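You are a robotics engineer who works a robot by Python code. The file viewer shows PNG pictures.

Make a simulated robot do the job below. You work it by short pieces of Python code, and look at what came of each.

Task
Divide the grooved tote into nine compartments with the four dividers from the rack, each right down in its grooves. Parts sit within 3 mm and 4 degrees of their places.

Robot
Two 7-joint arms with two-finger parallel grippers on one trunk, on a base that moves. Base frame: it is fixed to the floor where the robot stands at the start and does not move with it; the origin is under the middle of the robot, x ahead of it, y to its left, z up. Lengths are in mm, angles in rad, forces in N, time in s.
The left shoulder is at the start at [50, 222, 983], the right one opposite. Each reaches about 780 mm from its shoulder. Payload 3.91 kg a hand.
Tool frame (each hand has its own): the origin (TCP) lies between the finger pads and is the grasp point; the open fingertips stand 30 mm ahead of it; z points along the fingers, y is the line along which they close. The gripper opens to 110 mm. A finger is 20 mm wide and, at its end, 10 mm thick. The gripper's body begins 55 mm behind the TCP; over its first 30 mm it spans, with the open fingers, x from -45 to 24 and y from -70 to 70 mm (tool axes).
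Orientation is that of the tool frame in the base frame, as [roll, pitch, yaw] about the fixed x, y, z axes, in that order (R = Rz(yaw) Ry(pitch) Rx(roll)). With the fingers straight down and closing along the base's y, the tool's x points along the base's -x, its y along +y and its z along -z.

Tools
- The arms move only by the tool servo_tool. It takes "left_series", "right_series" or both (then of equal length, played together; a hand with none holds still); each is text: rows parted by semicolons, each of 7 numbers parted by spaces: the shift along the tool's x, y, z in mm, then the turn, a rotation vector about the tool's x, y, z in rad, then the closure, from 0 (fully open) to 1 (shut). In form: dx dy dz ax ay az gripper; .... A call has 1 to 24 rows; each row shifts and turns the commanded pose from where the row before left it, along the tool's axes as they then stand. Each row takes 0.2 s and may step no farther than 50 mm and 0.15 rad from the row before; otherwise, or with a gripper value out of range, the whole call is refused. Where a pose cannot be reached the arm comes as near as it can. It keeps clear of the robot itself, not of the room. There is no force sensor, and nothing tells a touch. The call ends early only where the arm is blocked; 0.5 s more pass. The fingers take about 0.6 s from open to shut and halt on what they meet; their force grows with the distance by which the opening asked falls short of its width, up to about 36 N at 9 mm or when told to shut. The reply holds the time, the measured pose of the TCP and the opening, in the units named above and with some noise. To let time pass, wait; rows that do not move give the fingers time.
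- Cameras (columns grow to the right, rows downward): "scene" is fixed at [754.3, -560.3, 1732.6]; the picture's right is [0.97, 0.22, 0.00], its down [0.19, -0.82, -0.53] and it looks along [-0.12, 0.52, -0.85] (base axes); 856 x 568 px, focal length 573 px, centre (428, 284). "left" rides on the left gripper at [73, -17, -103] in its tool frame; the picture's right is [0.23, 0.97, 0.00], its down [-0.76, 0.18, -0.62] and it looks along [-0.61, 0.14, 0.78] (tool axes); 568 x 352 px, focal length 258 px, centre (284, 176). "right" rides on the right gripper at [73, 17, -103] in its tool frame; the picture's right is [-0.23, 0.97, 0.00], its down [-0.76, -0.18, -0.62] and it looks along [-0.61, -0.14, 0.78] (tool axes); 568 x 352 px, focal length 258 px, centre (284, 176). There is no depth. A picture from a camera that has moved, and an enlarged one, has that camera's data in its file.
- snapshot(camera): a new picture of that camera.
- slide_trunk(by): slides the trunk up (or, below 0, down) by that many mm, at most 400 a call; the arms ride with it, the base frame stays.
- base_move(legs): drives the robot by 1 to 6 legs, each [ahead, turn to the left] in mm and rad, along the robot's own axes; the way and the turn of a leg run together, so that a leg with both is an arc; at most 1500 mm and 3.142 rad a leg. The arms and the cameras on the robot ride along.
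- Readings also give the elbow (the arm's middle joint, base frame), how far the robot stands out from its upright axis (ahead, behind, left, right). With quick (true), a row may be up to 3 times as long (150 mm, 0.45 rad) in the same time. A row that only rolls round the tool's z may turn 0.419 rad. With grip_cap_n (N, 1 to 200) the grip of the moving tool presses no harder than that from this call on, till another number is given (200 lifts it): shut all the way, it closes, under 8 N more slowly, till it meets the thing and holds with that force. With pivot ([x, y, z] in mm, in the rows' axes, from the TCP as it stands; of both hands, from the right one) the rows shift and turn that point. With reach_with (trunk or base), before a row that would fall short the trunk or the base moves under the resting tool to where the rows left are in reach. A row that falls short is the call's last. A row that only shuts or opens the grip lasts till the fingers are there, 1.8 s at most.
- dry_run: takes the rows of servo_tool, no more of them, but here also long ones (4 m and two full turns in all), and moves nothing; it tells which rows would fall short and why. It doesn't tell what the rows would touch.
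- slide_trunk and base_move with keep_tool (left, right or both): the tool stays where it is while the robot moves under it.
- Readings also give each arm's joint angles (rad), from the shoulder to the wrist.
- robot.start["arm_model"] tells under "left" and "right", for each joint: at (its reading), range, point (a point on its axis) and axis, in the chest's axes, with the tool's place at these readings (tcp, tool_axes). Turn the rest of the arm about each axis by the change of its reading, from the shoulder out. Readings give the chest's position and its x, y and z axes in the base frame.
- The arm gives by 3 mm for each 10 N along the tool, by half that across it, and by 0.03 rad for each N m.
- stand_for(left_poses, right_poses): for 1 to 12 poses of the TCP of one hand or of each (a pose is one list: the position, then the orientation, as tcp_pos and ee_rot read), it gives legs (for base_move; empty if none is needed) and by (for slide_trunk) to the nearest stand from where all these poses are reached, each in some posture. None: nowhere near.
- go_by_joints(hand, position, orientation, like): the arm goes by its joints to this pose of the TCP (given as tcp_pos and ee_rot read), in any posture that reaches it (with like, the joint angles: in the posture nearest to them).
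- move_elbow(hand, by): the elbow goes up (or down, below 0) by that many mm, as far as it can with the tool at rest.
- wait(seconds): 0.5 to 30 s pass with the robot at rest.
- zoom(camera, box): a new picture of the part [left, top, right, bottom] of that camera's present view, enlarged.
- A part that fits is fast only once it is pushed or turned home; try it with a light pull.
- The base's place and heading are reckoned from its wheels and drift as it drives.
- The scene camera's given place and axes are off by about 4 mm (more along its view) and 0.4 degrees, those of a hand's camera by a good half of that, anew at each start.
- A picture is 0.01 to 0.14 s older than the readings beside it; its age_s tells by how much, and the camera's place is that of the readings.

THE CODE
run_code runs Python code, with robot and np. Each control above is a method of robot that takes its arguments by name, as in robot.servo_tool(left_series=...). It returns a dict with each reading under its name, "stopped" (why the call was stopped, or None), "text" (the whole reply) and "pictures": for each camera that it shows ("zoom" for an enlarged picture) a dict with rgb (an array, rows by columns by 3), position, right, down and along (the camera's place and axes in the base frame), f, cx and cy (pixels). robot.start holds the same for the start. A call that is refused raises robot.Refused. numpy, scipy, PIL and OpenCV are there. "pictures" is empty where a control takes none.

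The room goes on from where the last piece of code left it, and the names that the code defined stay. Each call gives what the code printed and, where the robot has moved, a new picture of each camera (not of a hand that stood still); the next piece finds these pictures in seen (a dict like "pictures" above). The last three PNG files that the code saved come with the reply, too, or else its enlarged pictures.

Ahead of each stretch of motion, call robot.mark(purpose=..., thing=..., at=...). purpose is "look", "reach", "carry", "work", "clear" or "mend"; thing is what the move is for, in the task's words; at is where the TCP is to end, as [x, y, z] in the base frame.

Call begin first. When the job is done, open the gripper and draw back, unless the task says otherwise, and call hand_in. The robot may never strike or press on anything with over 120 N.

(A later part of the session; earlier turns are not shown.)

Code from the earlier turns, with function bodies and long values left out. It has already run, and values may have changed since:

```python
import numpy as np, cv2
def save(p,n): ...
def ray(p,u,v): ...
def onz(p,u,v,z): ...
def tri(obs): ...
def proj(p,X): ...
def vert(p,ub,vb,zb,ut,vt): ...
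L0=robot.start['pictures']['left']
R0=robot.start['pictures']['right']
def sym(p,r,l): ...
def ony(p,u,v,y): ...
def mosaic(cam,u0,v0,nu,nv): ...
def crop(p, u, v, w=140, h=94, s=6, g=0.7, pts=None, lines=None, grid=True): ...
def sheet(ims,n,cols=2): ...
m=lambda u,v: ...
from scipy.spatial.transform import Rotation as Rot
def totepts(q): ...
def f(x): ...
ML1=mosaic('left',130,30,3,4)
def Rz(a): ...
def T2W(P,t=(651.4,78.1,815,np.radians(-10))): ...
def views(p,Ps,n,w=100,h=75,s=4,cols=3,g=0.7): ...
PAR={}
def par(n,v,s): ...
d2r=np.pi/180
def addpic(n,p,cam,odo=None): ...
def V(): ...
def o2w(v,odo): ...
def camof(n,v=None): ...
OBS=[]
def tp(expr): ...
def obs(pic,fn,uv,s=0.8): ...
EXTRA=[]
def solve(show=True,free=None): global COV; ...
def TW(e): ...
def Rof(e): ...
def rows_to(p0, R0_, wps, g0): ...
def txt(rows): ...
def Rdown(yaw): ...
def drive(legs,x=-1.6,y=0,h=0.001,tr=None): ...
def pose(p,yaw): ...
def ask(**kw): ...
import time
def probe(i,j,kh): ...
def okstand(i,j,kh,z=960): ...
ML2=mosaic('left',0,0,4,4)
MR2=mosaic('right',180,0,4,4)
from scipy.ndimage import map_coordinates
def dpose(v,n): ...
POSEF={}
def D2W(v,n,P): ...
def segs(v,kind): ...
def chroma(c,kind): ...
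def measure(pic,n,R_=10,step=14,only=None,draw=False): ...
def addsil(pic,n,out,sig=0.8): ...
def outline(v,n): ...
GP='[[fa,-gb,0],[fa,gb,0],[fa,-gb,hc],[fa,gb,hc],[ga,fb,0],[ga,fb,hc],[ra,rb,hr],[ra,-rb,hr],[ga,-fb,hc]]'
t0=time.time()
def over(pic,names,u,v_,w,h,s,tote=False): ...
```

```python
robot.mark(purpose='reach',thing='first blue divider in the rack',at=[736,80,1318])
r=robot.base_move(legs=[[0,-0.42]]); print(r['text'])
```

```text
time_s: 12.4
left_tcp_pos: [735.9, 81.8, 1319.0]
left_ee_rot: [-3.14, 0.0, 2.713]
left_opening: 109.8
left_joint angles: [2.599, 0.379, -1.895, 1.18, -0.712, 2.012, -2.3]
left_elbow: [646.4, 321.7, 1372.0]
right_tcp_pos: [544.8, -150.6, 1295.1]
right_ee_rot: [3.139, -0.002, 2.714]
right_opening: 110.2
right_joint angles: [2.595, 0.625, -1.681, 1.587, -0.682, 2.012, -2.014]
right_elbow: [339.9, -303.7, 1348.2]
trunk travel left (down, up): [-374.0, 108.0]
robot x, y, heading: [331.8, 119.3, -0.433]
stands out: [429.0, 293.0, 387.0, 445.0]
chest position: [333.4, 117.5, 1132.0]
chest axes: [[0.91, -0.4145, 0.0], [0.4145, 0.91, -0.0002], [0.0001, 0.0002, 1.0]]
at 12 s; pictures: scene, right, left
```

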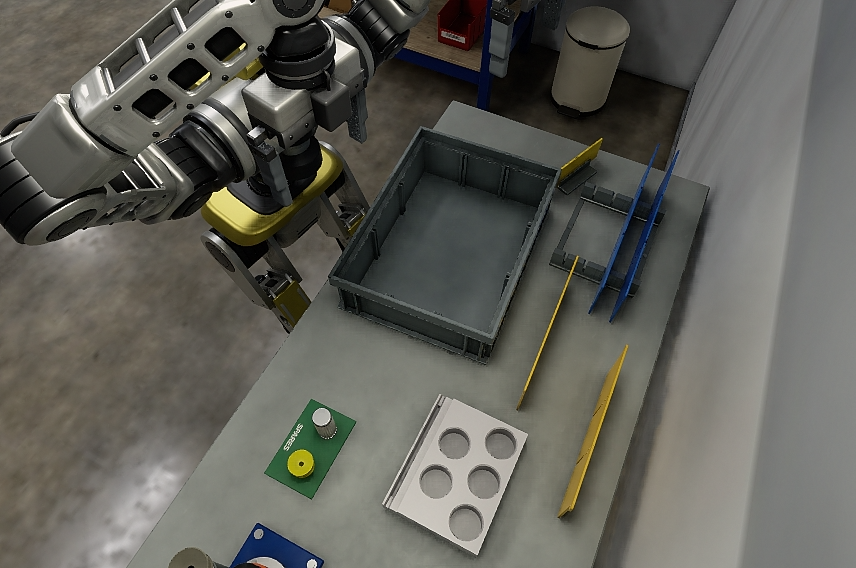

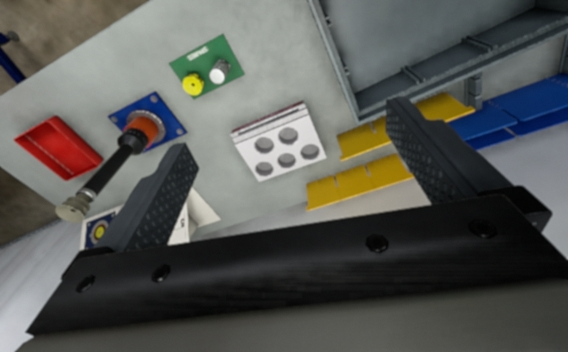

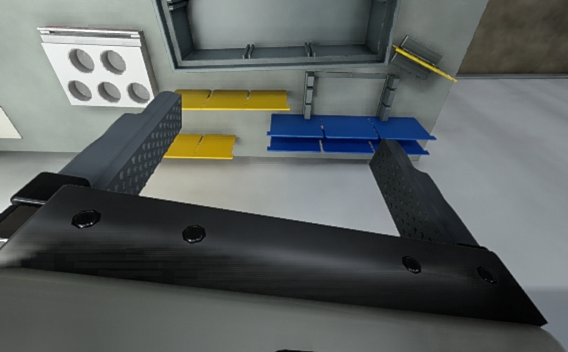

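```python
ML3=mosaic('left',150,0,4,3); MR3=mosaic('right',290,0,3,4)
par('odo2',PAR['odo1'][0],[10,10,0.03])
addpic('ML3',ML3,'left','odo2'); addpic('MR3',MR3,'right','odo2')
for it,R_ in enumerate((20,8,5)):
    for pic in ('ML3','MR3'):
        for n in ('Y1','Y2','B1','B2'):
            o=measure(pic,n,R_); addsil(pic,n,o)
            if it==2: print(pic,n,len(o),end='; ')
    solve(it==2,free=['odo2','n_ML3','n_MR3'])
views(camof('ML3'),TW('[[fa,-gb,0],[fa,gb,0],[fa,-gb,hc],[fa,gb,hc],[ga,fb,0],[ga,fb,hc],[ra,rb,hr],[ra,-rb,hr],[ga,-fb,hc]]'),'s1.png')
views(camof('MR3'),TW('[[fa,-gb,0],[fa,gb,0],[fa,-gb,hc],[fa,gb,hc],[-ga,-fb,hc],[ga,-fb,hc],[ra,rb,hr],[ra,-rb,hr],[ga,fb,0]]'),'s2.png')
```

```text
ML3 Y1 40; ML3 Y2 30; ML3 B1 35; ML3 B2 25; MR3 Y1 41; MR3 Y2 52; MR3 B1 7; MR3 B2 8; {'M0': (1.22, 7.6), 'ML1': (0.81, 2.8), 'MR1': (1.37, 3.2), 'ML0': (0.41, 0.9), 'MR0': (0.59, 1.3), 'ML2': (0.29, 1.3), 'MR2': (0.36, 1.2), 'ML3': (0.72, 7.0), 'MR3': (0.61, 5.2)}
odo2 [-0.48 -2.43 -0.18] +- [0.38 0.55 0.05]
at 12 s; pictures: s1.png, s2.png
```

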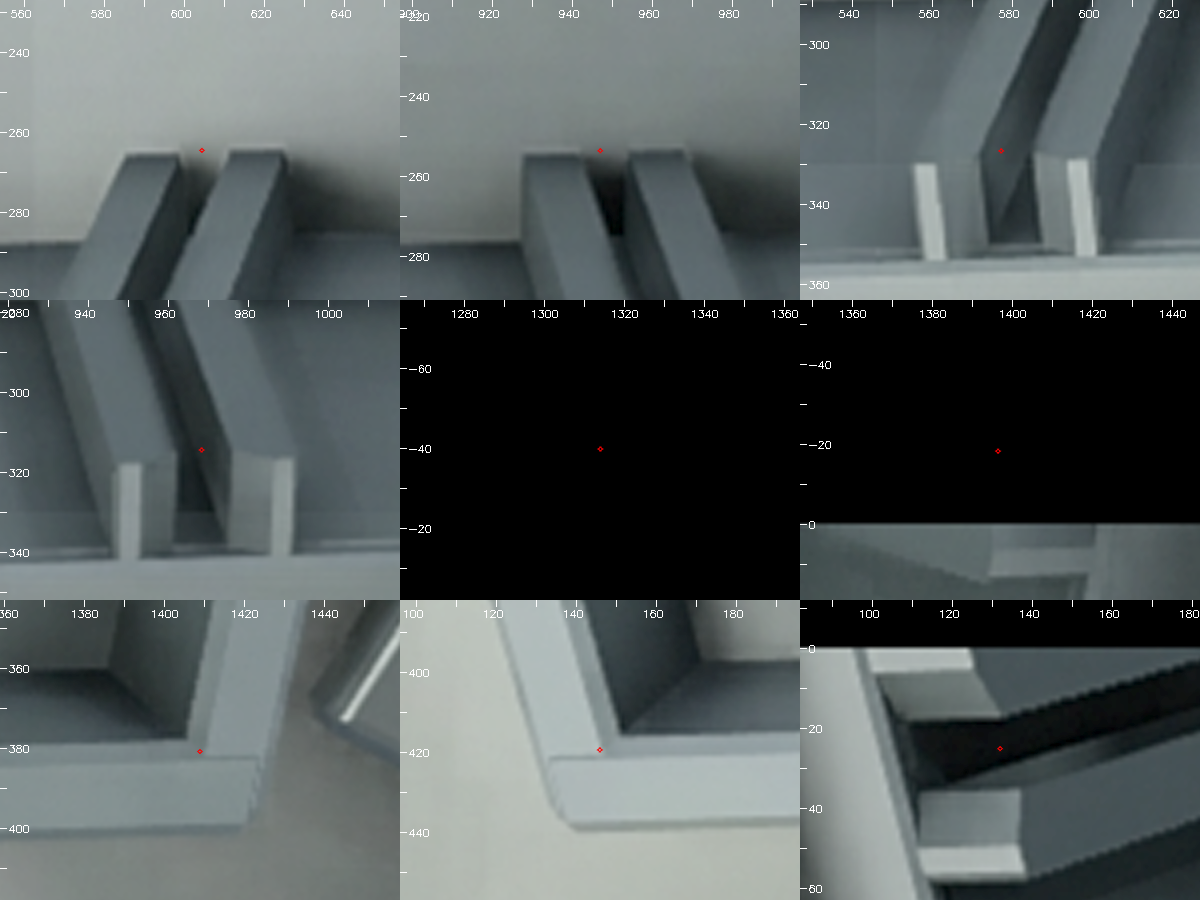

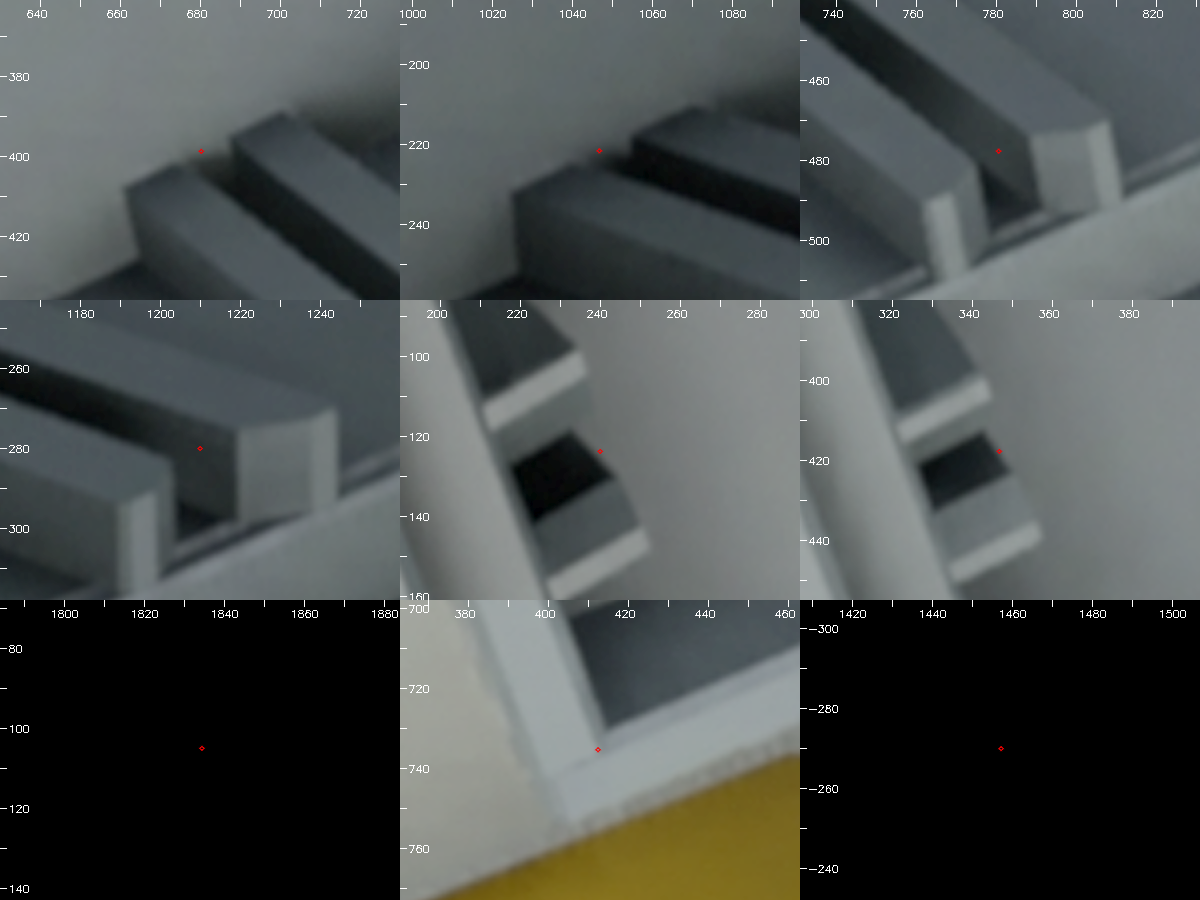

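```python
obs('ML3',tp('[[fa,-gb-gw,0],[fa,-gb+gw,0],[fa,gb-gw,0],[fa,gb+gw,0],[fa,-gb-gw,hc],[fa,-gb+gw,hc],[fa,gb-gw,hc],[fa,gb+gw,hc],[ra,rb,hr],[ra,-rb,hr],[ga-gw,-fb,hc],[ga+gw,-fb,hc]]'),
 [(598.5,265),(611.5,264.5),(941.5,254.5),(954,254),(571.5,327.5),(586,327),(962,315),(976,314.5),(1410,382.5),(146.5,421),(133,17.5),(137,35)])
obs('MR3',tp('[[fa,-gb-gw,0],[fa,-gb+gw,0],[fa,gb-gw,0],[fa,gb+gw,0],[fa,-gb-gw,hc],[fa,-gb+gw,hc],[fa,gb-gw,hc],[fa,gb+gw,hc],[-ga+gw,-fb,hc],[ga+gw,-fb,hc],[ra,-rb,hr]]'),
 [(674,402),(687,395.5),(1040,225),(1054.5,218.5),(774,480.5),(788.5,473.5),(1202,283),(1219,275),(243.5,129.5),(350,423),(412,735.5)],1.0)
solve()
ST={}; ODO='odo2'; GR={'left':0.,'right':0.}
def upd(r):
    for h in('left','right'):
        if h+'_tcp_pos' in r: ST[h]=(np.array(r[h+'_tcp_pos'],float),Rof(r[h+'_ee_rot']))
upd(r)
def toolW(h,v=None,st=None,odo=None):
    Ro,to=o2w(v or V(),odo or ODO); p,R=st or ST[h]; return Ro@p+to,Ro@R
from scipy.interpolate import PchipInterpolator
def path(h,wps,n=None,vmax=42,wmax=0.13,hold=0):
    """wps: (posW,RW,grip); smooth path with eased speed"""
    p0,R0_=toolW(h); P=[p0]+[np.array(w[0],float) for w in wps]; Rs=[R0_]+[w[1] for w in wps]; G=[GR[h]]+[w[2] for w in wps]
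    rv=[np.zeros(3)]
    for R in Rs[1:]: rv.append(Rot.from_matrix(R0_.T@R).as_rotvec())
    X=np.c_[P,rv,G]; cost=lambda d:np.maximum(np.linalg.norm(d[:,:3],axis=1)/vmax,np.linalg.norm(d[:,3:6],axis=1)/wmax)
    s_=np.r_[0,np.cumsum(np.maximum(cost(np.diff(X,axis=0)),1e-3))]; f=PchipInterpolator(s_,X)
    D=f(np.linspace(0,s_[-1],800)); c=np.r_[0,np.cumsum(cost(np.diff(D,axis=0))+1e-9)]
    n=n or max(int(np.ceil(c[-1]+1.6)),2)
    w=np.minimum(1,np.minimum(np.arange(n)+0.8,n-np.arange(n)-0.35)/2.0); w=np.r_[0,np.cumsum(w)]/w.sum()*c[-1]
    Q=np.stack([np.interp(w,c,D[:,k_]) for k_ in range(7)],1); rows=[]
    for a,b in zip(Q,Q[1:]):
        Ra=R0_@Rot.from_rotvec(a[3:6]).as_matrix(); Rb=R0_@Rot.from_rotvec(b[3:6]).as_matrix()
        rows.append(np.r_[Ra.T@(b[:3]-a[:3]),Rot.from_matrix(Ra.T@Rb).as_rotvec(),np.clip(b[6],0,1)])
    return rows
def still(g,n=1): return [np.r_[np.zeros(6),g]]*n
def run(left=None,right=None,dry=False,**kw):
    a={}
    if left is not None: a['left_series']=txt(left)
    if right is not None: a['right_series']=txt(right)
    if dry: print(len(left if left is not None else right),robot.dry_run(**a)['text']); return
    global r; r=robot.servo_tool(**a,**kw); upd(r)
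    if left is not None: GR['left']=left[-1][6]
    if right is not None: GR['right']=right[-1][6]
    print('\n'.join(l for l in r['text'].split('\n') if not l.startswith(('stands','trunk t','chest axes'))))
def at(pW):
    Ro,to=o2w(V(),ODO); return [round(float(x)) for x in Ro.T@(np.array(pW)-to)]
def err(h,p,R):
    p0,R0_=toolW(h); print('tool-frame error',R0_.T@(np.array(p)-p0),np.degrees(Rot.from_matrix(R0_.T@R).as_rotvec()))
v=V(); gB=D2W(v,'B1',[0,0,v['dB'][1]-12]); RB=Rdown(v['B1'][3]); print(gB)
rows=path('left',[(gB+[-25,-10,170],Rdown(v['B1'][3]-0.12),0.7),(gB+[0,0,65],RB,0.78)])
run(left=rows,dry=True)
robot.mark(purpose='reach',thing='first blue divider in the rack',at=at(gB))
run(left=rows); err('left',gB+[0,0,65],RB)
```

```text
{'M0': (1.25, 7.8), 'ML1': (0.86, 2.9), 'MR1': (1.44, 3.3), 'ML0': (0.36, 0.7), 'MR0': (0.59, 1.3), 'ML2': (0.26, 1.2), 'MR2': (0.39, 1.3), 'ML3': (0.64, 6.8), 'MR3': (0.56, 5.2)}
scene [  0.02  -3.07 -10.85  -0.22   0.26  -0.28] +- [2.21 1.85 2.49 0.03 0.08 0.12]
left [-0.8   0.07  1.97  0.11  0.17  0.11] +- [1.57 1.52 1.88 0.04 0.09 0.11]
right [ 0.37 -1.19 -0.02  0.17  0.01 -0.01] +- [1.55 1.49 1.88 0.05 0.09 0.11]
tote [656.1   82.95 808.97  -9.89] +- [1.84 1.71 2.05 0.14]
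dims [ 44.67  61.15 126.87 176.81  87.51   2.22 143.63 193.63 113.12   6.88] +- [0.12 0.16 0.32 0.45 0.26 0.03 0.36 0.49 0.34 0.14]
odo1 [ 0.57 -1.34 -0.24] +- [1.   0.98 0.07]
dB [182.42 109.8  189.29  93.47   3.2    2.2   52.  ] +- [0.46 0.32 0.48 0.31 0.06 0.6  5.  ]
dY [132.6  109.75 139.48  93.44   3.17   2.2   52.  ] +- [0.33 0.32 0.36 0.3  0.04 0.6  5.  ]
Y1 [859.52 -73.9  802.75  78.19  -0.09  -0.01] +- [2.04 1.94 2.06 0.14 0.03 0.02]
Y2 [ 949.81 -230.27  802.78   76.81   -0.11    0.01] +- [2.2  2.14 2.06 0.14 0.05 0.03]
B1 [977.33 185.15 810.29  76.66  -0.37  -0.01] +- [2.32 2.19 2.06 0.14 0.06 0.03]
B2 [1015.87  176.    810.43   76.66   -0.14    0.01] +- [2.38 2.25 2.06 0.14 0.06 0.03]
odo2 [-0.75 -2.87 -0.16] +- [1.07 1.08 0.07]
[976.72 185.27 908.09]
18 every row is in reach
time_s: 16.4
left_tcp_pos: [977.8, 190.0, 972.4]
left_ee_rot: [-3.141, 0.006, -1.803]
left_opening: 25.0
left_joint angles: [1.95, 0.681, -2.196, 1.11, -1.14, 1.379, -1.079]
left_elbow: [753.8, 361.4, 1209.4]
right_tcp_pos: [544.5, -150.9, 1295.0]
right_ee_rot: [3.139, -0.003, 2.712]
right_opening: 110.2
right_joint angles: [2.597, 0.621, -1.679, 1.581, -0.681, 2.016, -2.014]
right_elbow: [339.9, -303.7, 1348.2]
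left joints allow a turn about the tool's z of: [1.92, -4.189]
robot x, y, heading: [331.8, 119.2, -0.433]
chest position: [334.3, 117.8, 1131.3]
tool-frame error [ 0.31  0.46 -0.69] [-0.03  0.34 -0.13]
at 16 s; pictures: scene, left
```

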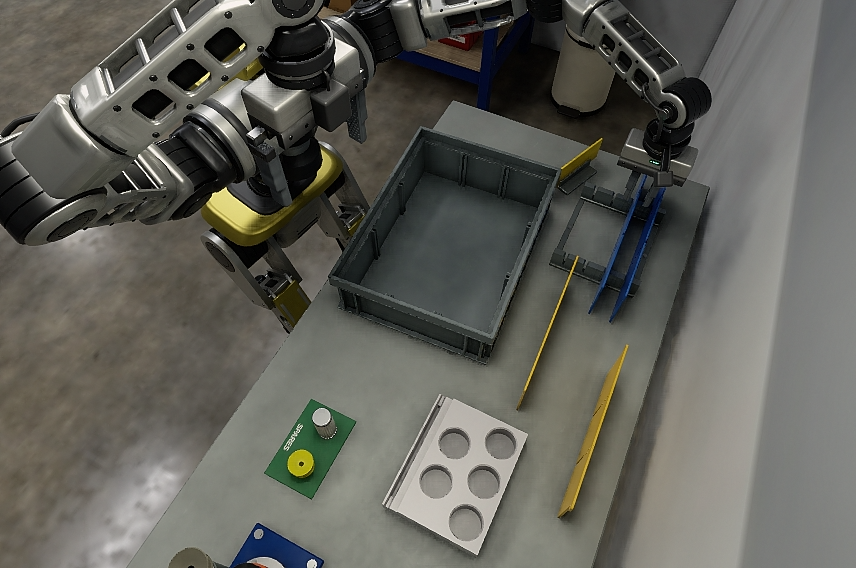

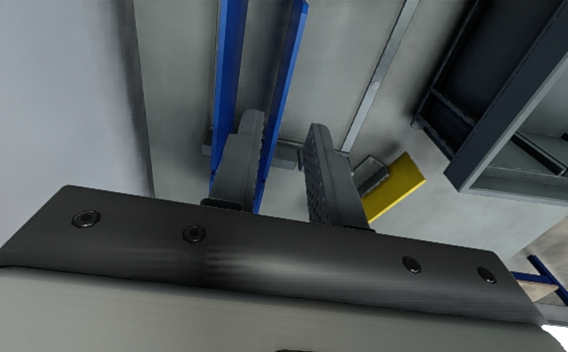

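```python
ML4=mosaic('left',190,0,4,4); addpic('ML4',ML4,'left','odo2'); S4=mosaic('scene',590,130,1,1); addpic('S4',S4,'scene'); ST4=ST['left']
for it,R_ in enumerate((25,8,5)):
    for n in ('B1','B2'):
        o=measure('ML4',n,R_); addsil('ML4',n,o); print(n,len(o),np.round([x[5] for x in o[:30]],1))
    solve(it==2)
p_,R_=toolW('left'); hw=r['left_opening']/2
tips=np.array([[x,sg*y,30] for x in(-10,10) for sg in(-1,1) for y in (hw,hw+10)])
q=camof('S4'); U=proj(q,tips@R_.T+p_)
sheet([crop(q,*U.mean(0),w=200,h=160,s=5,pts=U,g=0.6)],'s1.png',1)
q=camof('ML4'); U=proj(q,tips@R_.T+p_)
sheet([crop(q,1000,650,w=2000,h=1300,s=0.65,pts=list(U)+list(proj(q,TW('[[ra,rb,hr],[ga,fb,hc]]'))),lines=[proj(q,l) for n in ('B1','B2') for l in outline(V(),n)[4::8]])],'s2.png',1)
```

```text
B1 14 [-26.1 -24.4 -23.4  14.5  13.7  13.  -20.6  18.1  12.5   5.4  -1.7  -3.7  -6.2 -11.6]
B2 7 [ 25.6  24.2  22.5 -17.5 -15.1  19.9 -13.7]
B1 17 [  2.6   2.6   1.5   0.5   0.4  -0.3  -0.9  -0.4   0.4  -2.2  -2.4   1.7   8.4   1.8  -7.3 -10.2  -7.4]
B2 11 [-3.5 -2.6 -1.8 -1.   0.1  0.6  0.1 -0.2 -1.   0.7 -2. ]
B1 14 [ 0.1  0.6  0.1 -0.4  0.  -0.2 -0.6 -0.5  0.1 -1.4 -1.2  0.3  6.4 -0.3]
B2 11 [-0.8 -0.4 -0.2  0.1  0.7 -0.2 -0.4 -0.3 -0.6  0.4 -1. ]
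{'M0': (1.3, 8.3), 'ML1': (0.85, 2.9), 'MR1': (1.46, 3.3), 'ML0': (0.35, 0.7), 'MR0': (0.58, 1.3), 'ML2': (0.25, 1.2), 'MR2': (0.38, 1.2), 'ML3': (0.64, 6.9), 'MR3': (0.56, 5.2), 'ML4': (1.14, 4.9)}
scene [  1.32  -3.26 -10.84  -0.23   0.27  -0.24] +- [1.97 1.77 2.05 0.03 0.07 0.11]
left [0.26 1.09 3.18 0.11 0.1  0.12] +- [1.31 1.25 1.6  0.04 0.09 0.1 ]
right [ 1.64 -0.87  0.68  0.15 -0.01  0.02] +- [0.98 1.46 1.79 0.05 0.09 0.1 ]
tote [657.56  83.76 808.43  -9.94] +- [1.29 1.49 1.78 0.13]
dims [ 44.7   61.18 126.95 176.89  87.55   2.22 143.72 193.72 113.17   6.89] +- [0.08 0.09 0.19 0.25 0.17 0.03 0.22 0.28 0.23 0.14]
odo1 [ 0.79 -1.65 -0.24] +- [0.73 0.95 0.07]
dB [182.5  109.67 189.41  93.25   3.08   2.2   52.  ] +- [0.26 0.21 0.28 0.23 0.05 0.6  5.  ]
dY [132.67 109.68 139.58  93.24   3.12   2.2   52.  ] +- [0.19 0.2  0.22 0.22 0.04 0.6  5.  ]
Y1 [860.94 -73.32 802.33  78.14  -0.06  -0.01] +- [1.39 1.85 1.78 0.13 0.03 0.02]
Y2 [ 951.15 -229.84  802.36   76.77   -0.06    0.01] +- [1.55 2.04 1.78 0.13 0.04 0.03]
B1 [978.82 185.77 809.98  76.63  -0.18  -0.01] +- [1.44 2.06 1.78 0.13 0.05 0.03]
B2 [1017.66  176.58  810.1    76.63   -0.16    0.01] +- [1.47 2.13 1.79 0.13 0.05 0.03]
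odo2 [-0.99 -2.52 -0.18] +- [0.86 1.03 0.06]
at 16 s; pictures: s1.png, s2.png
```

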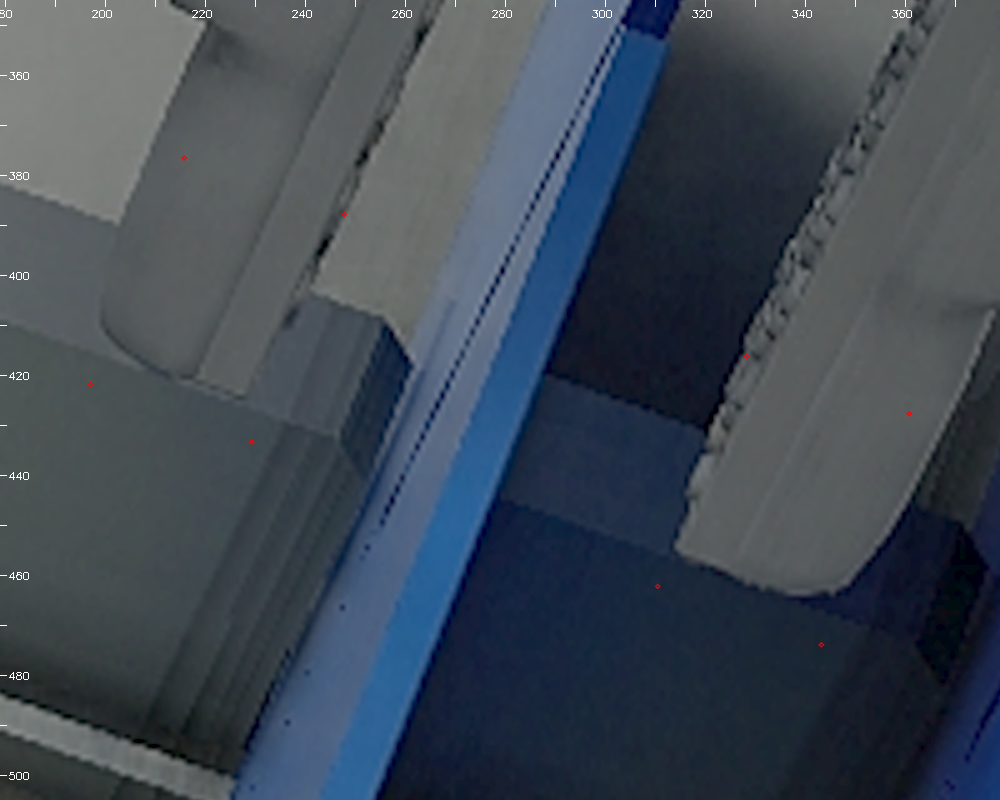

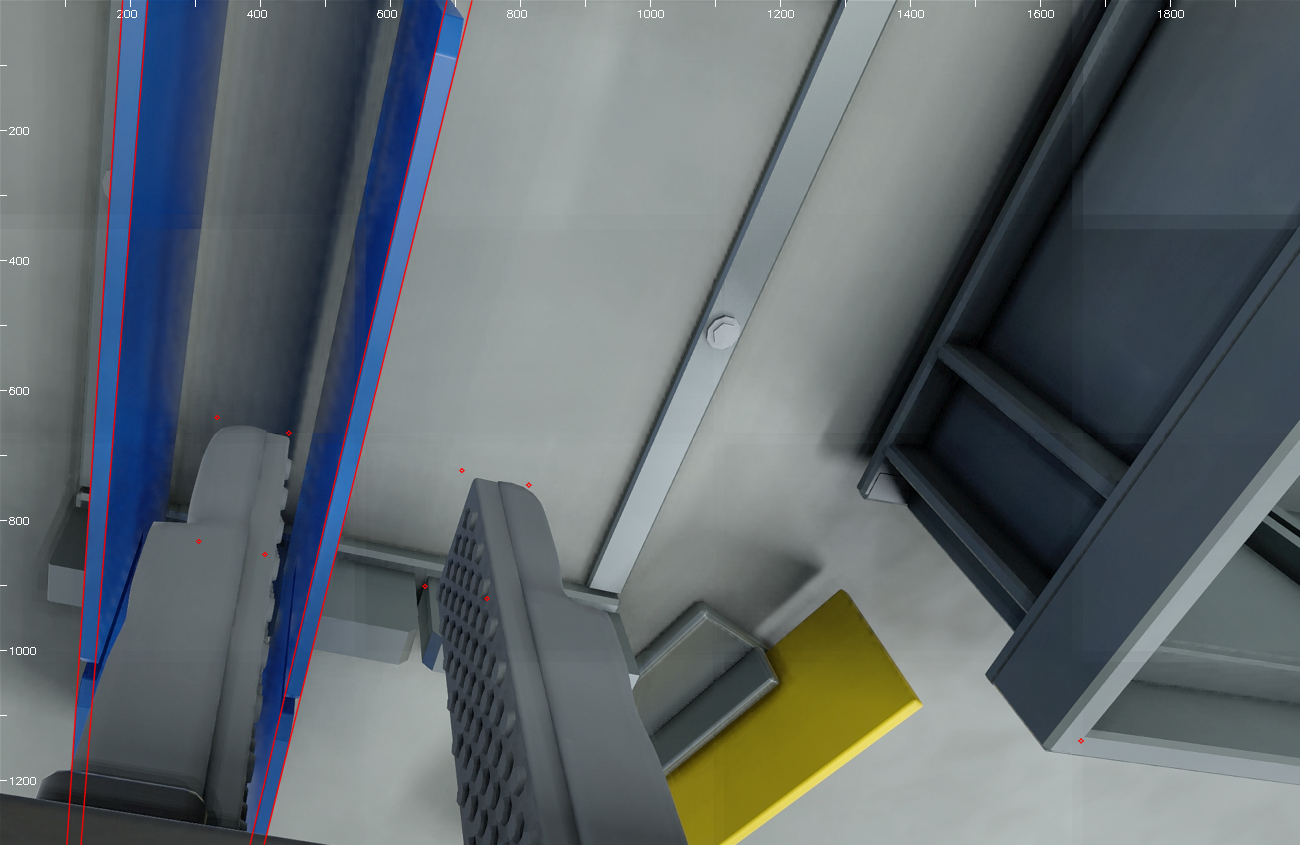

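```python
a=[crop(ML4,*uv,w=100,h=75,s=4) for uv in [(444,672),(733,735),(680,925)]]
a+=[crop(ML1,*uv,w=100,h=75,s=4) for uv in [(309,385),(310,585),(1516,648),(1433,808)]]
a+=[crop(ML4,1665,1130,w=100,h=75,s=4,pts=[proj(camof('ML4'),TW('[ra,rb,hr]'))]),crop(ML4,685,85,w=100,h=75,s=4)]
sheet(a,'s1.png',3)
MRf=mosaic('right',150,130,1,1); MRg=mosaic('right',360,85,1,1)
sheet([crop(MRf,210,130,w=200,h=200,s=3),crop(MRg,180,150,w=200,h=200,s=3)],'s2.png')
```

```text
at 16 s; pictures: s1.png, s2.png
```

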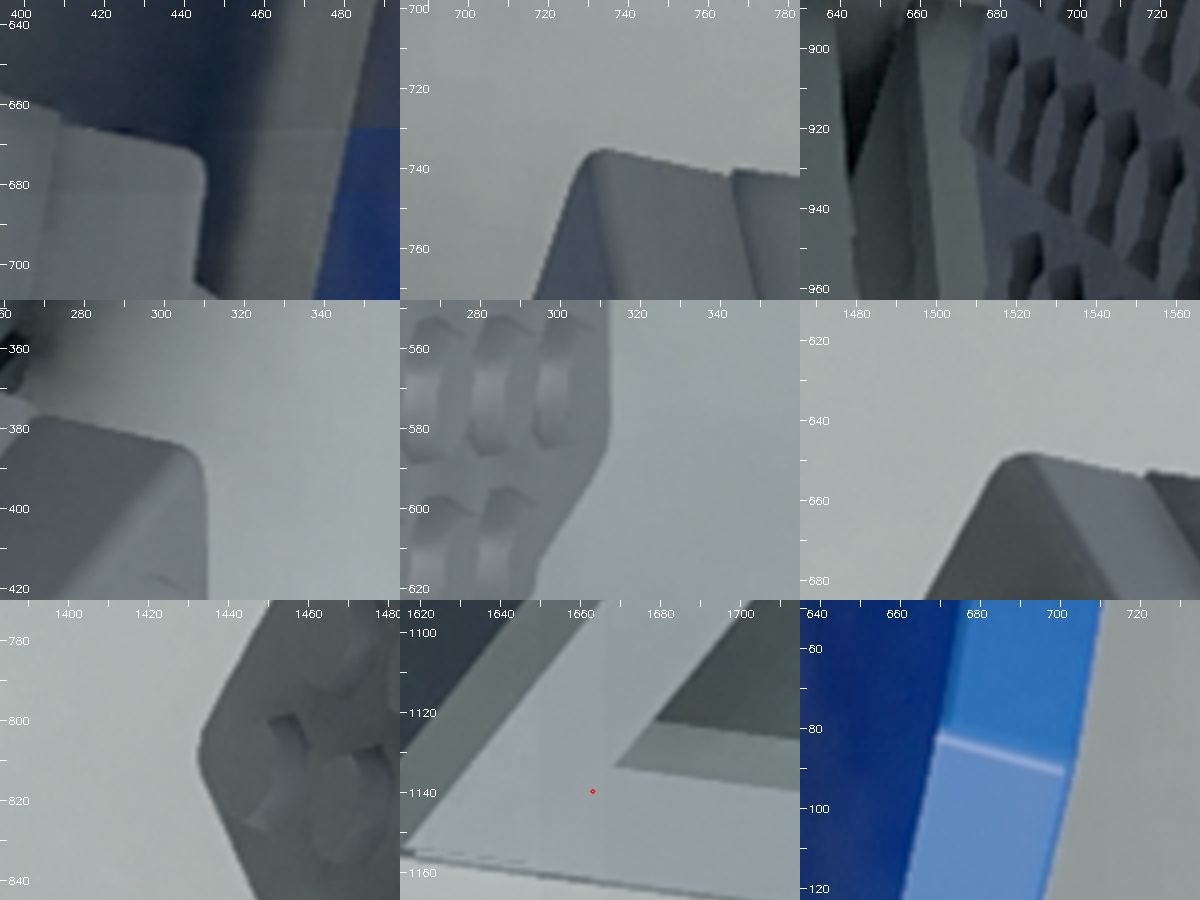

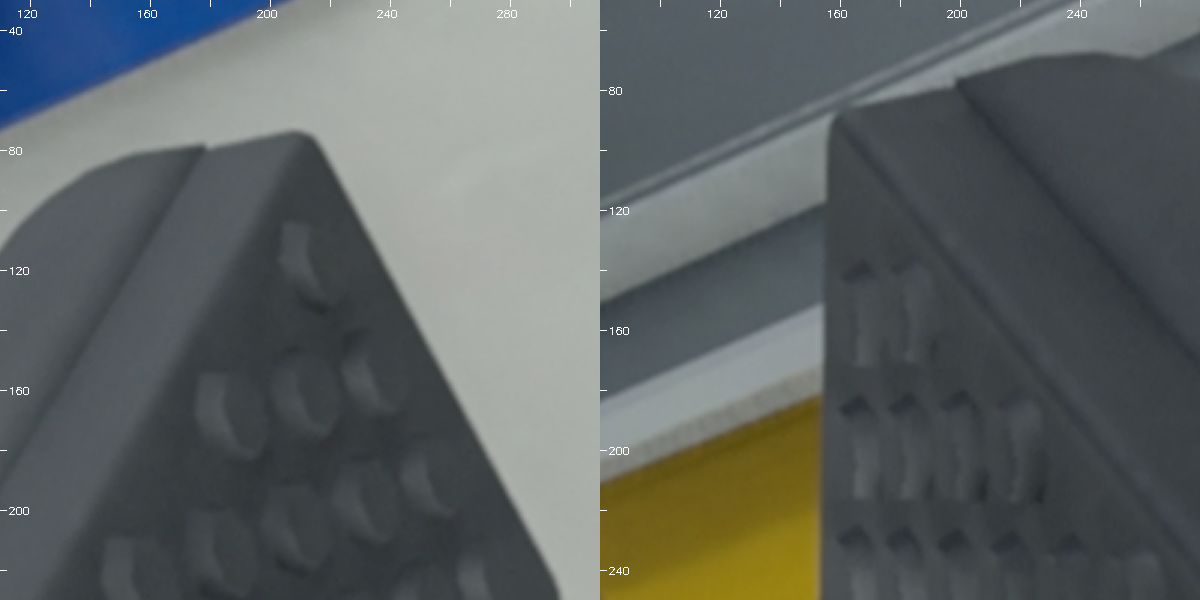

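```python
def nominal(p,st):
    R=np.array([p['right'],p['down'],p['along']],float).T; return st[1].T@(np.array(p['position'])-st[0]),st[1].T@R
s0=robot.start
NOM={}
for h,lst in [('left',[(ML4,ST['left']),(L0,(np.array(s0['left_tcp_pos']),Rof(s0['left_ee_rot']))),(ML3,(np.array([735.9,81.8,1319.0]),Rof([-3.14,0,2.713])))]),('right',[(MRf,ST['right']),(R0,(np.array(s0['right_tcp_pos']),Rof(s0['right_ee_rot']))),(MR3,(np.array([544.8,-150.6,1295.1]),Rof([3.139,-0.002,2.714])))])]:
    a=[nominal(*x) for x in lst]; print([x[0] for x in a]); NOM[h]=(np.mean([x[0] for x in a],0),Rot.from_matrix([x[1] for x in a]).mean().as_matrix())
    print(np.round(NOM[h][1].T*1000,1))
par('fing',[9,30,0.6],[1.5,0.7,0.6])
def fobs(h,p,op,lst):
    def e(v):
        t,R=NOM[h]; c=v[h]; t=t+R@c[:3]; R=R@Rot.from_rotvec(c[3:]).as_matrix()
        q=dict(position=t,right=R[:,0],down=R[:,1],along=R[:,2],f=p['f'],cx=p['cx'],cy=p['cy']); xf,zf,dl=v['fing']
        return np.concatenate([(proj(q,[sx*xf,sy*(op/2+dl),zf])-np.array(uv))/2.0 for sx,sy,uv in lst])
    EXTRA.append(e); return e
es=[fobs('left',ML4,24.6,[(1,-1,(446.5,672)),(1,1,(730.5,734)),(-1,1,(670,921))]),
fobs('left',ML1,110,[(1,-1,(311,385.5)),(-1,-1,(313,585)),(1,1,(1516.5,647)),(-1,1,(1431.5,808))]),
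fobs('right',MRf,110,[(1,-1,(213.5,72.5))]),fobs('right',MRg,110,[(1,1,(156.5,86.5))]),fobs('right',MR2,110,[(-1,1,(1236,790)),(-1,-1,(117,1010))])]
obs('ML4',tp('[[ra,rb,hr]]'),[(1668.5,1133.5)],1.5)
solve(); print([e(V())*2 for e in es])
v=V(); gB=D2W(v,'B1',[0,0,v['dB'][1]-12]); RB=Rdown(v['B1'][3]); err('left',gB+[0,0,65],RB)
```

```text
[array([  72.87,  -16.51, -103.23]), array([  72.48,  -15.55, -103.64]), array([  72.48,  -16.24, -101.17])]
[[ 228.6  973.5    0.1]
 [-761.   178.8 -623.7]
 [-607.2  142.5  781.7]]
[array([  73.41,   17.93, -102.53]), array([  73.  ,   16.91, -102.63]), array([  73.27,   18.07, -102.61])]
[[-227.2  973.8   -0.4]
 [-760.6 -177.7 -624.4]
 [-608.2 -141.5  781.1]]
{'M0': (1.3, 8.4), 'ML1': (0.85, 2.8), 'MR1': (1.67, 3.7), 'ML0': (0.35, 0.6), 'MR0': (0.59, 1.3), 'ML2': (0.25, 1.0), 'MR2': (0.39, 1.2), 'ML3': (0.64, 6.9), 'MR3': (0.56, 5.1), 'ML4': (1.1, 4.8)}
scene [  3.26  -0.26 -11.48  -0.23   0.22  -0.32] +- [1.06 0.79 0.98 0.03 0.04 0.05]
left [-1.43  0.09  4.66  0.1   0.17  0.04] +- [0.15 0.44 0.65 0.04 0.05 0.05]
right [-0.97 -1.27  3.93  0.13  0.1  -0.04] +- [0.17 0.45 0.66 0.05 0.05 0.05]
tote [658.86  82.53 805.35  -9.84] +- [0.5  0.47 0.9  0.06]
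dims [ 44.79  61.31 127.22 177.26  87.71   2.23 143.99 194.13 113.42   6.89] +- [0.06 0.06 0.13 0.16 0.14 0.03 0.14 0.17 0.2  0.14]
odo1 [ 0.78 -0.82 -0.25] +- [0.59 0.64 0.07]
dB [182.9  109.76 189.82  93.31   3.1    2.2   52.  ] +- [0.18 0.19 0.2  0.21 0.05 0.6  5.  ]
dY [132.92 109.76 139.85  93.3    3.13   2.2   52.  ] +- [0.12 0.18 0.15 0.2  0.04 0.6  5.  ]
Y1 [862.96 -74.49 799.36  78.24  -0.07  -0.01] +- [0.67 0.62 0.93 0.06 0.03 0.02]
Y2 [ 953.64 -231.14  799.4    76.86   -0.06   -0.  ] +- [0.8  0.71 0.93 0.07 0.04 0.02]
B1 [980.62 185.34 807.13  76.73  -0.18  -0.01] +- [0.72 0.76 0.93 0.06 0.05 0.03]
B2 [1019.57  176.2   807.25   76.73   -0.15    0.01] +- [0.75 0.79 0.94 0.06 0.05 0.03]
odo2 [-0.13 -1.9  -0.19] +- [0.6  0.62 0.06]
fing [ 9.71 29.61  0.84] +- [0.08 0.67 0.13]
[array([ -0.75,   1.1 ,  -0.84,   0.87,   1.69, -11.41]), array([-1.73, -0.42, -1.59,  0.99,  3.16,  1.43,  0.68,  1.44]), array([ 0.6, -1.5]), array([-1.25, -0.85]), array([-3.6 ,  1.98,  2.97, -0.57])]
tool-frame error [ 0.26 -2.55  2.51] [-0.03  0.34 -0.22]
at 16 s; pictures: none, as the robot has not moved
```

```python
Mi=np.diag([1,-1,1.]); Fx=np.diag([-1,1,1.])
Rl=Rot.from_matrix([NOM['left'][1],Mi@NOM['right'][1]@Fx]).mean().as_matrix()
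NOM['left']=(np.array([72.9,-16.9,-102.7]),Rl); NOM['right']=(np.array([72.9,16.9,-102.7]),Mi@Rl@Fx)
EXTRA.remove(es[0]); es[0]=fobs('left',ML4,24.6,[(1,-1,(446.5,672)),(1,1,(730.5,734))])
for k_ in PAR:
    if k_.startswith('n_'): PAR[k_][2][:3]=0.5
def toolobs(pic,st,odo,fnP,uv,s=1.5):
    key='t_'+pic; par(key,[0]*6,[.4,.4,.4,.001,.001,.001])
    def fn(v):
        p,R=toolW(None,v,st,odo); return (fnP(v)@Rot.from_rotvec(v[key][3:]).as_matrix().T+v[key][:3])@R.T+p
    obs(pic,fn,uv,s)
toolobs('S4',ST4,'odo2',lambda v:np.array([[v['fing'][0],sg*(12.3+v['fing'][2]),v['fing'][1]] for sg in(1,-1)]),[(228,424),(314,455.5)])
solve()
v=V(); gB=D2W(v,'B1',[0,0,v['dB'][1]-12]); RB=Rdown(v['B1'][3]); err('left',gB+[0,0,65],RB)
```

```text
{'M0': (1.3, 8.4), 'ML1': (0.83, 2.7), 'MR1': (1.55, 3.4), 'ML0': (0.36, 0.6), 'MR0': (0.58, 1.3), 'ML2': (0.25, 1.0), 'MR2': (0.38, 1.2), 'ML3': (0.64, 7.0), 'MR3': (0.56, 5.1), 'ML4': (1.1, 4.9), 'S4': (0.28, 0.4)}
scene [  2.86  -1.19 -10.38  -0.23   0.23  -0.31] +- [1.1  0.8  1.05 0.03 0.04 0.06]
left [-0.65  0.51  4.6   0.11  0.16  0.05] +- [0.15 0.44 0.64 0.04 0.05 0.05]
right [-0.18 -1.62  3.63  0.14  0.08 -0.03] +- [0.18 0.45 0.65 0.05 0.05 0.05]
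tote [658.4   83.1  806.03  -9.85] +- [0.56 0.52 0.91 0.06]
dims [ 44.74  61.24 127.07 177.06  87.62   2.23 143.83 193.92 113.29   6.88] +- [0.07 0.07 0.14 0.18 0.15 0.03 0.16 0.2  0.2  0.14]
odo1 [ 0.58 -1.13 -0.24] +- [0.7  0.74 0.07]
dB [182.68 109.69 189.6   93.26   3.1    2.2   52.  ] +- [0.2  0.2  0.22 0.22 0.05 0.6  5.  ]
dY [132.77 109.68 139.69  93.25   3.13   2.2   52.  ] +- [0.14 0.19 0.16 0.21 0.04 0.6  5.  ]
Y1 [862.23 -73.79 800.    78.23  -0.06  -0.01] +- [0.74 0.66 0.93 0.07 0.03 0.02]
Y2 [ 952.77 -230.29  800.03   76.85   -0.06    0.  ] +- [0.89 0.75 0.94 0.07 0.04 0.02]
B1 [979.82 185.71 807.74  76.72  -0.18  -0.01] +- [0.8  0.82 0.93 0.07 0.05 0.03]
B2 [1018.72  176.57  807.86   76.72   -0.16    0.01] +- [0.84 0.85 0.94 0.07 0.05 0.03]
odo2 [-0.49 -1.92 -0.18] +- [0.69 0.69 0.06]
fing [ 9.66 29.66  0.94] +- [0.07 0.67 0.13]
t_S4 [ 0.03  0.06  0.03 -0.    0.    0.  ] +- [0.36 0.32 0.36 0.06 0.06 0.06]
tool-frame error [-0.01 -2.03  1.98] [-0.03  0.34 -0.21]
at 16 s; pictures: none, as the robot has not moved
```

```python
rows=path('left',[(gB+[0,0,40],RB,0.78),(gB,RB,0.78)],n=4)+still(0.78)+still(1.0)
run(left=rows); err('left',gB,RB)
S5=mosaic('scene',560,130,1,3); addpic('S5',S5,'scene'); ST5=ST['left']
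ML5=mosaic('left',190,0,4,4); addpic('ML5',ML5,'left','odo2')
```

```text
time_s: 18.1
left_tcp_pos: [979.5, 188.9, 906.2]
left_ee_rot: [-3.141, -0.005, -1.795]
left_opening: 2.4
left_joint angles: [1.812, 0.679, -2.192, 1.094, -1.168, 1.255, -1.077]
left_elbow: [761.5, 361.2, 1175.5]
right_tcp_pos: [544.6, -151.0, 1295.1]
right_ee_rot: [3.139, -0.003, 2.712]
right_opening: 110.2
right_joint angles: [2.597, 0.621, -1.679, 1.581, -0.681, 2.016, -2.014]
right_elbow: [339.9, -303.7, 1348.2]
left joints allow a turn about the tool's z of: [1.92, -4.189]
robot x, y, heading: [331.8, 119.2, -0.433]
chest position: [334.3, 117.8, 1131.3]
tool-frame error [-0.7  -0.13  0.77] [-0.03 -0.29  0.25]
at 18 s; pictures: scene, left, 458_zoom.png, 459_zoom.png, 460_zoom.png
```

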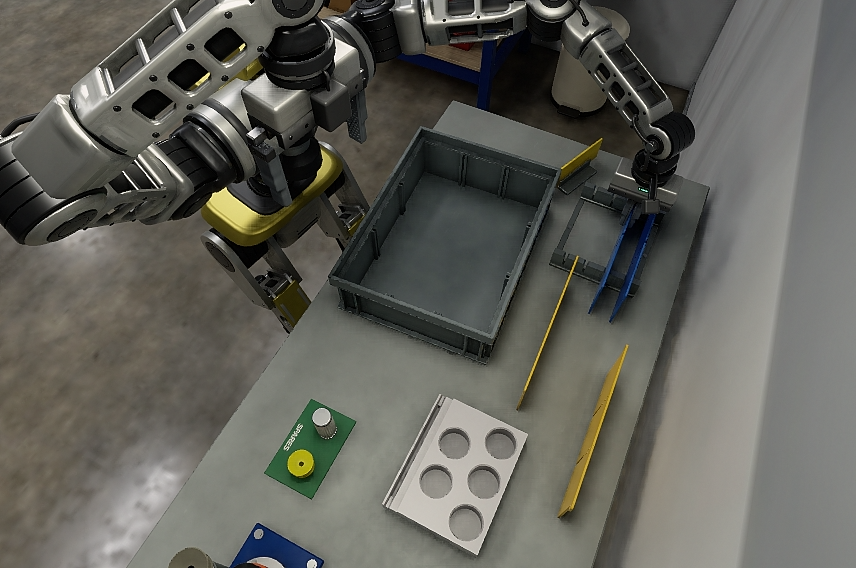

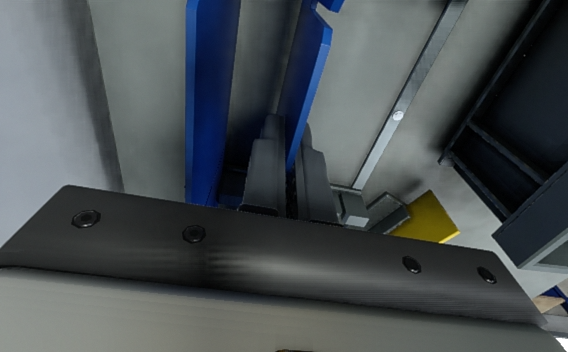

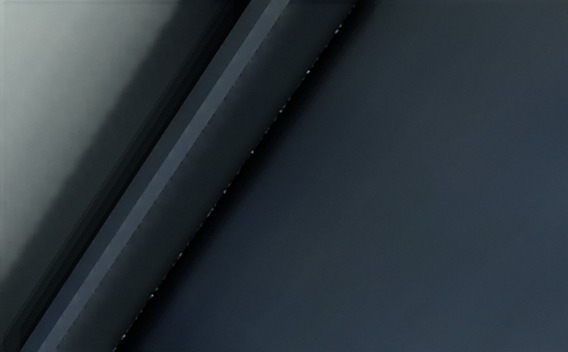

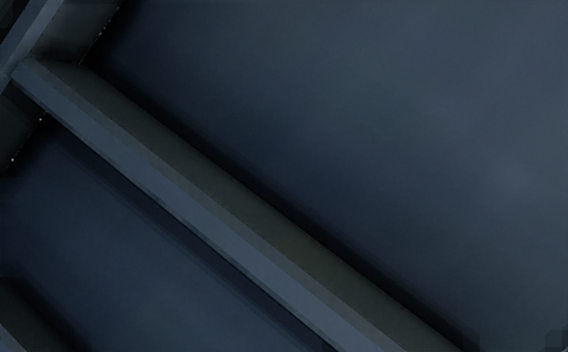

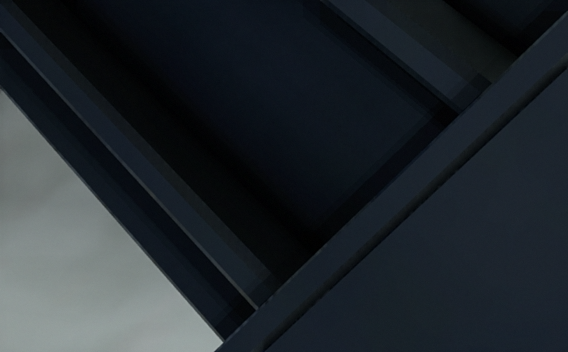

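```python
R_TD=np.array([[-1,0,0],[0,1,0],[0,0,-1.]])
def held(name,g,st,odo):
    key='t_'+name; par(key,[0]*6,[.4,.4,.4,.001,.001,.001])
    def f(v):
        p,R=toolW(None,v,st,odo); p=p+R@v[key][:3]; R=R@Rot.from_rotvec(v[key][3:]).as_matrix()
        return R@Rot.from_rotvec(v[g][3:]).as_matrix()@R_TD,p+R@v[g][:3]
    POSEF[name]=f
def grasp(g,n,st,odo,zs=0.3):
    v=V(); p,R=toolW(None,v,st,odo); Rd,t=dpose(v,n); rv=Rot.from_matrix(R.T@Rd@R_TD.T).as_rotvec(); tt=R.T@(t-p)
    print('in hand by model',tt,np.degrees(rv)); par(g,[tt[0],0,tt[2],0,rv[1],0],[1.0,0.6,1.0,.006,.004,.006])
def toolfor(g,Rd,t,v=None):
    v=v or V(); R=Rd@(Rot.from_rotvec(v[g][3:]).as_matrix()@R_TD).T; return t-R@v[g][:3],R
grasp('gB1','B1',ST5,'odo2'); held('B1a','gB1',ST5,'odo2')
for it,R_ in enumerate((10,5)):
    addsil('ML5','B1a',measure('ML5','B1a',30 if it==0 else 8,only=[1,3,5]),2.0); addsil('ML5','B2',measure('ML5','B2',R_*2,only=[0,2,4]),1.5)
    solve(it==1,free=['gB1','t_B1a','n_ML5'])
def seat(kind,sg,dz,v=None):
    v=v or V(); ga,gb=v['dims'][:2]
    if kind=='B': return Rz(v['tote'][3]+np.pi/2),T2W([sg*ga,0,dz],v['tote'])
    return Rz(v['tote'][3]+YDIR),T2W([0,sg*gb,dz],v['tote'])
pH,RH=toolfor('gB1',*seat('B',-1,104)); p0,R0_=toolW('left'); print(pH)
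rows=path('left',[(p0+[0,0,50],R0_,1),(p0+[-3,0,120],R0_,1),(p0+[-55,-12,146],R0_,1),(pH+[45,12,46],RH,1),(pH+[2,0,28],RH,1),(pH,RH,1)],vmax=36)
run(left=rows,dry=True)
robot.mark(purpose='carry',thing='first blue divider',at=at(toolfor('gB1',*seat('B',-1,0))[0]))
run(left=rows); err('left',pH,RH)
def look(tag,h):
    global ST
    s=mosaic('scene',300,60,3,4); addpic('S'+tag,s,'scene')
    l=mosaic('left',10,0,6,4); addpic('L'+tag,l,'left',ODO)
    q=mosaic('right',10,0,6,4); addpic('R'+tag,q,'right',ODO)
look('6','left'); ST6=ST['left']; held('B1b','gB1',ST6,'odo2')
q=camof('S6'); sheet([over('S6',['B1b'],850,1000,1500,1700,0.7)],'s1.png',1)
```

```text
in hand by model [-1.21 -0.38 98.46] [ 0.14 -0.3   0.25]
{'M0': (1.3, 8.4), 'ML1': (0.83, 2.7), 'MR1': (1.55, 3.4), 'ML0': (0.36, 0.6), 'MR0': (0.58, 1.3), 'ML2': (0.25, 1.0), 'MR2': (0.38, 1.2), 'ML3': (0.64, 7.0), 'MR3': (0.56, 5.1), 'ML4': (1.1, 4.9), 'S4': (0.28, 0.4), 'ML5': (0.19, 0.4)}
gB1 [-1.22  0.37 98.38  0.   -0.3   0.09] +- [1.   0.45 1.   0.34 0.23 0.29]
t_B1a [-0.    0.16 -0.01 -0.01  0.    0.  ] +- [0.4  0.36 0.4  0.06 0.06 0.06]
[ 614.58   89.99 1008.42]
17 every row is in reach
time_s: 21.9
left_tcp_pos: [613.2, 93.9, 1008.5]
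left_ee_rot: [-3.142, -0.005, -1.741]
left_opening: 2.4
left_joint angles: [2.354, 0.539, -2.03, 2.37, -1.077, 1.124, 0.248]
left_elbow: [705.9, 343.2, 1312.5]
right_tcp_pos: [544.6, -151.1, 1295.1]
right_ee_rot: [3.139, -0.003, 2.712]
right_opening: 110.2
right_joint angles: [2.597, 0.623, -1.681, 1.583, -0.681, 2.016, -2.014]
right_elbow: [339.9, -303.7, 1348.2]
left joints allow a turn about the tool's z of: [3.316, -3.491]
robot x, y, heading: [331.8, 119.3, -0.433]
chest position: [334.3, 117.7, 1131.8]
tool-frame error [ 0.94 -2.14  0.09] [ 0.02  0.01 -0.17]
at 22 s; pictures: scene, left, s1.png
```

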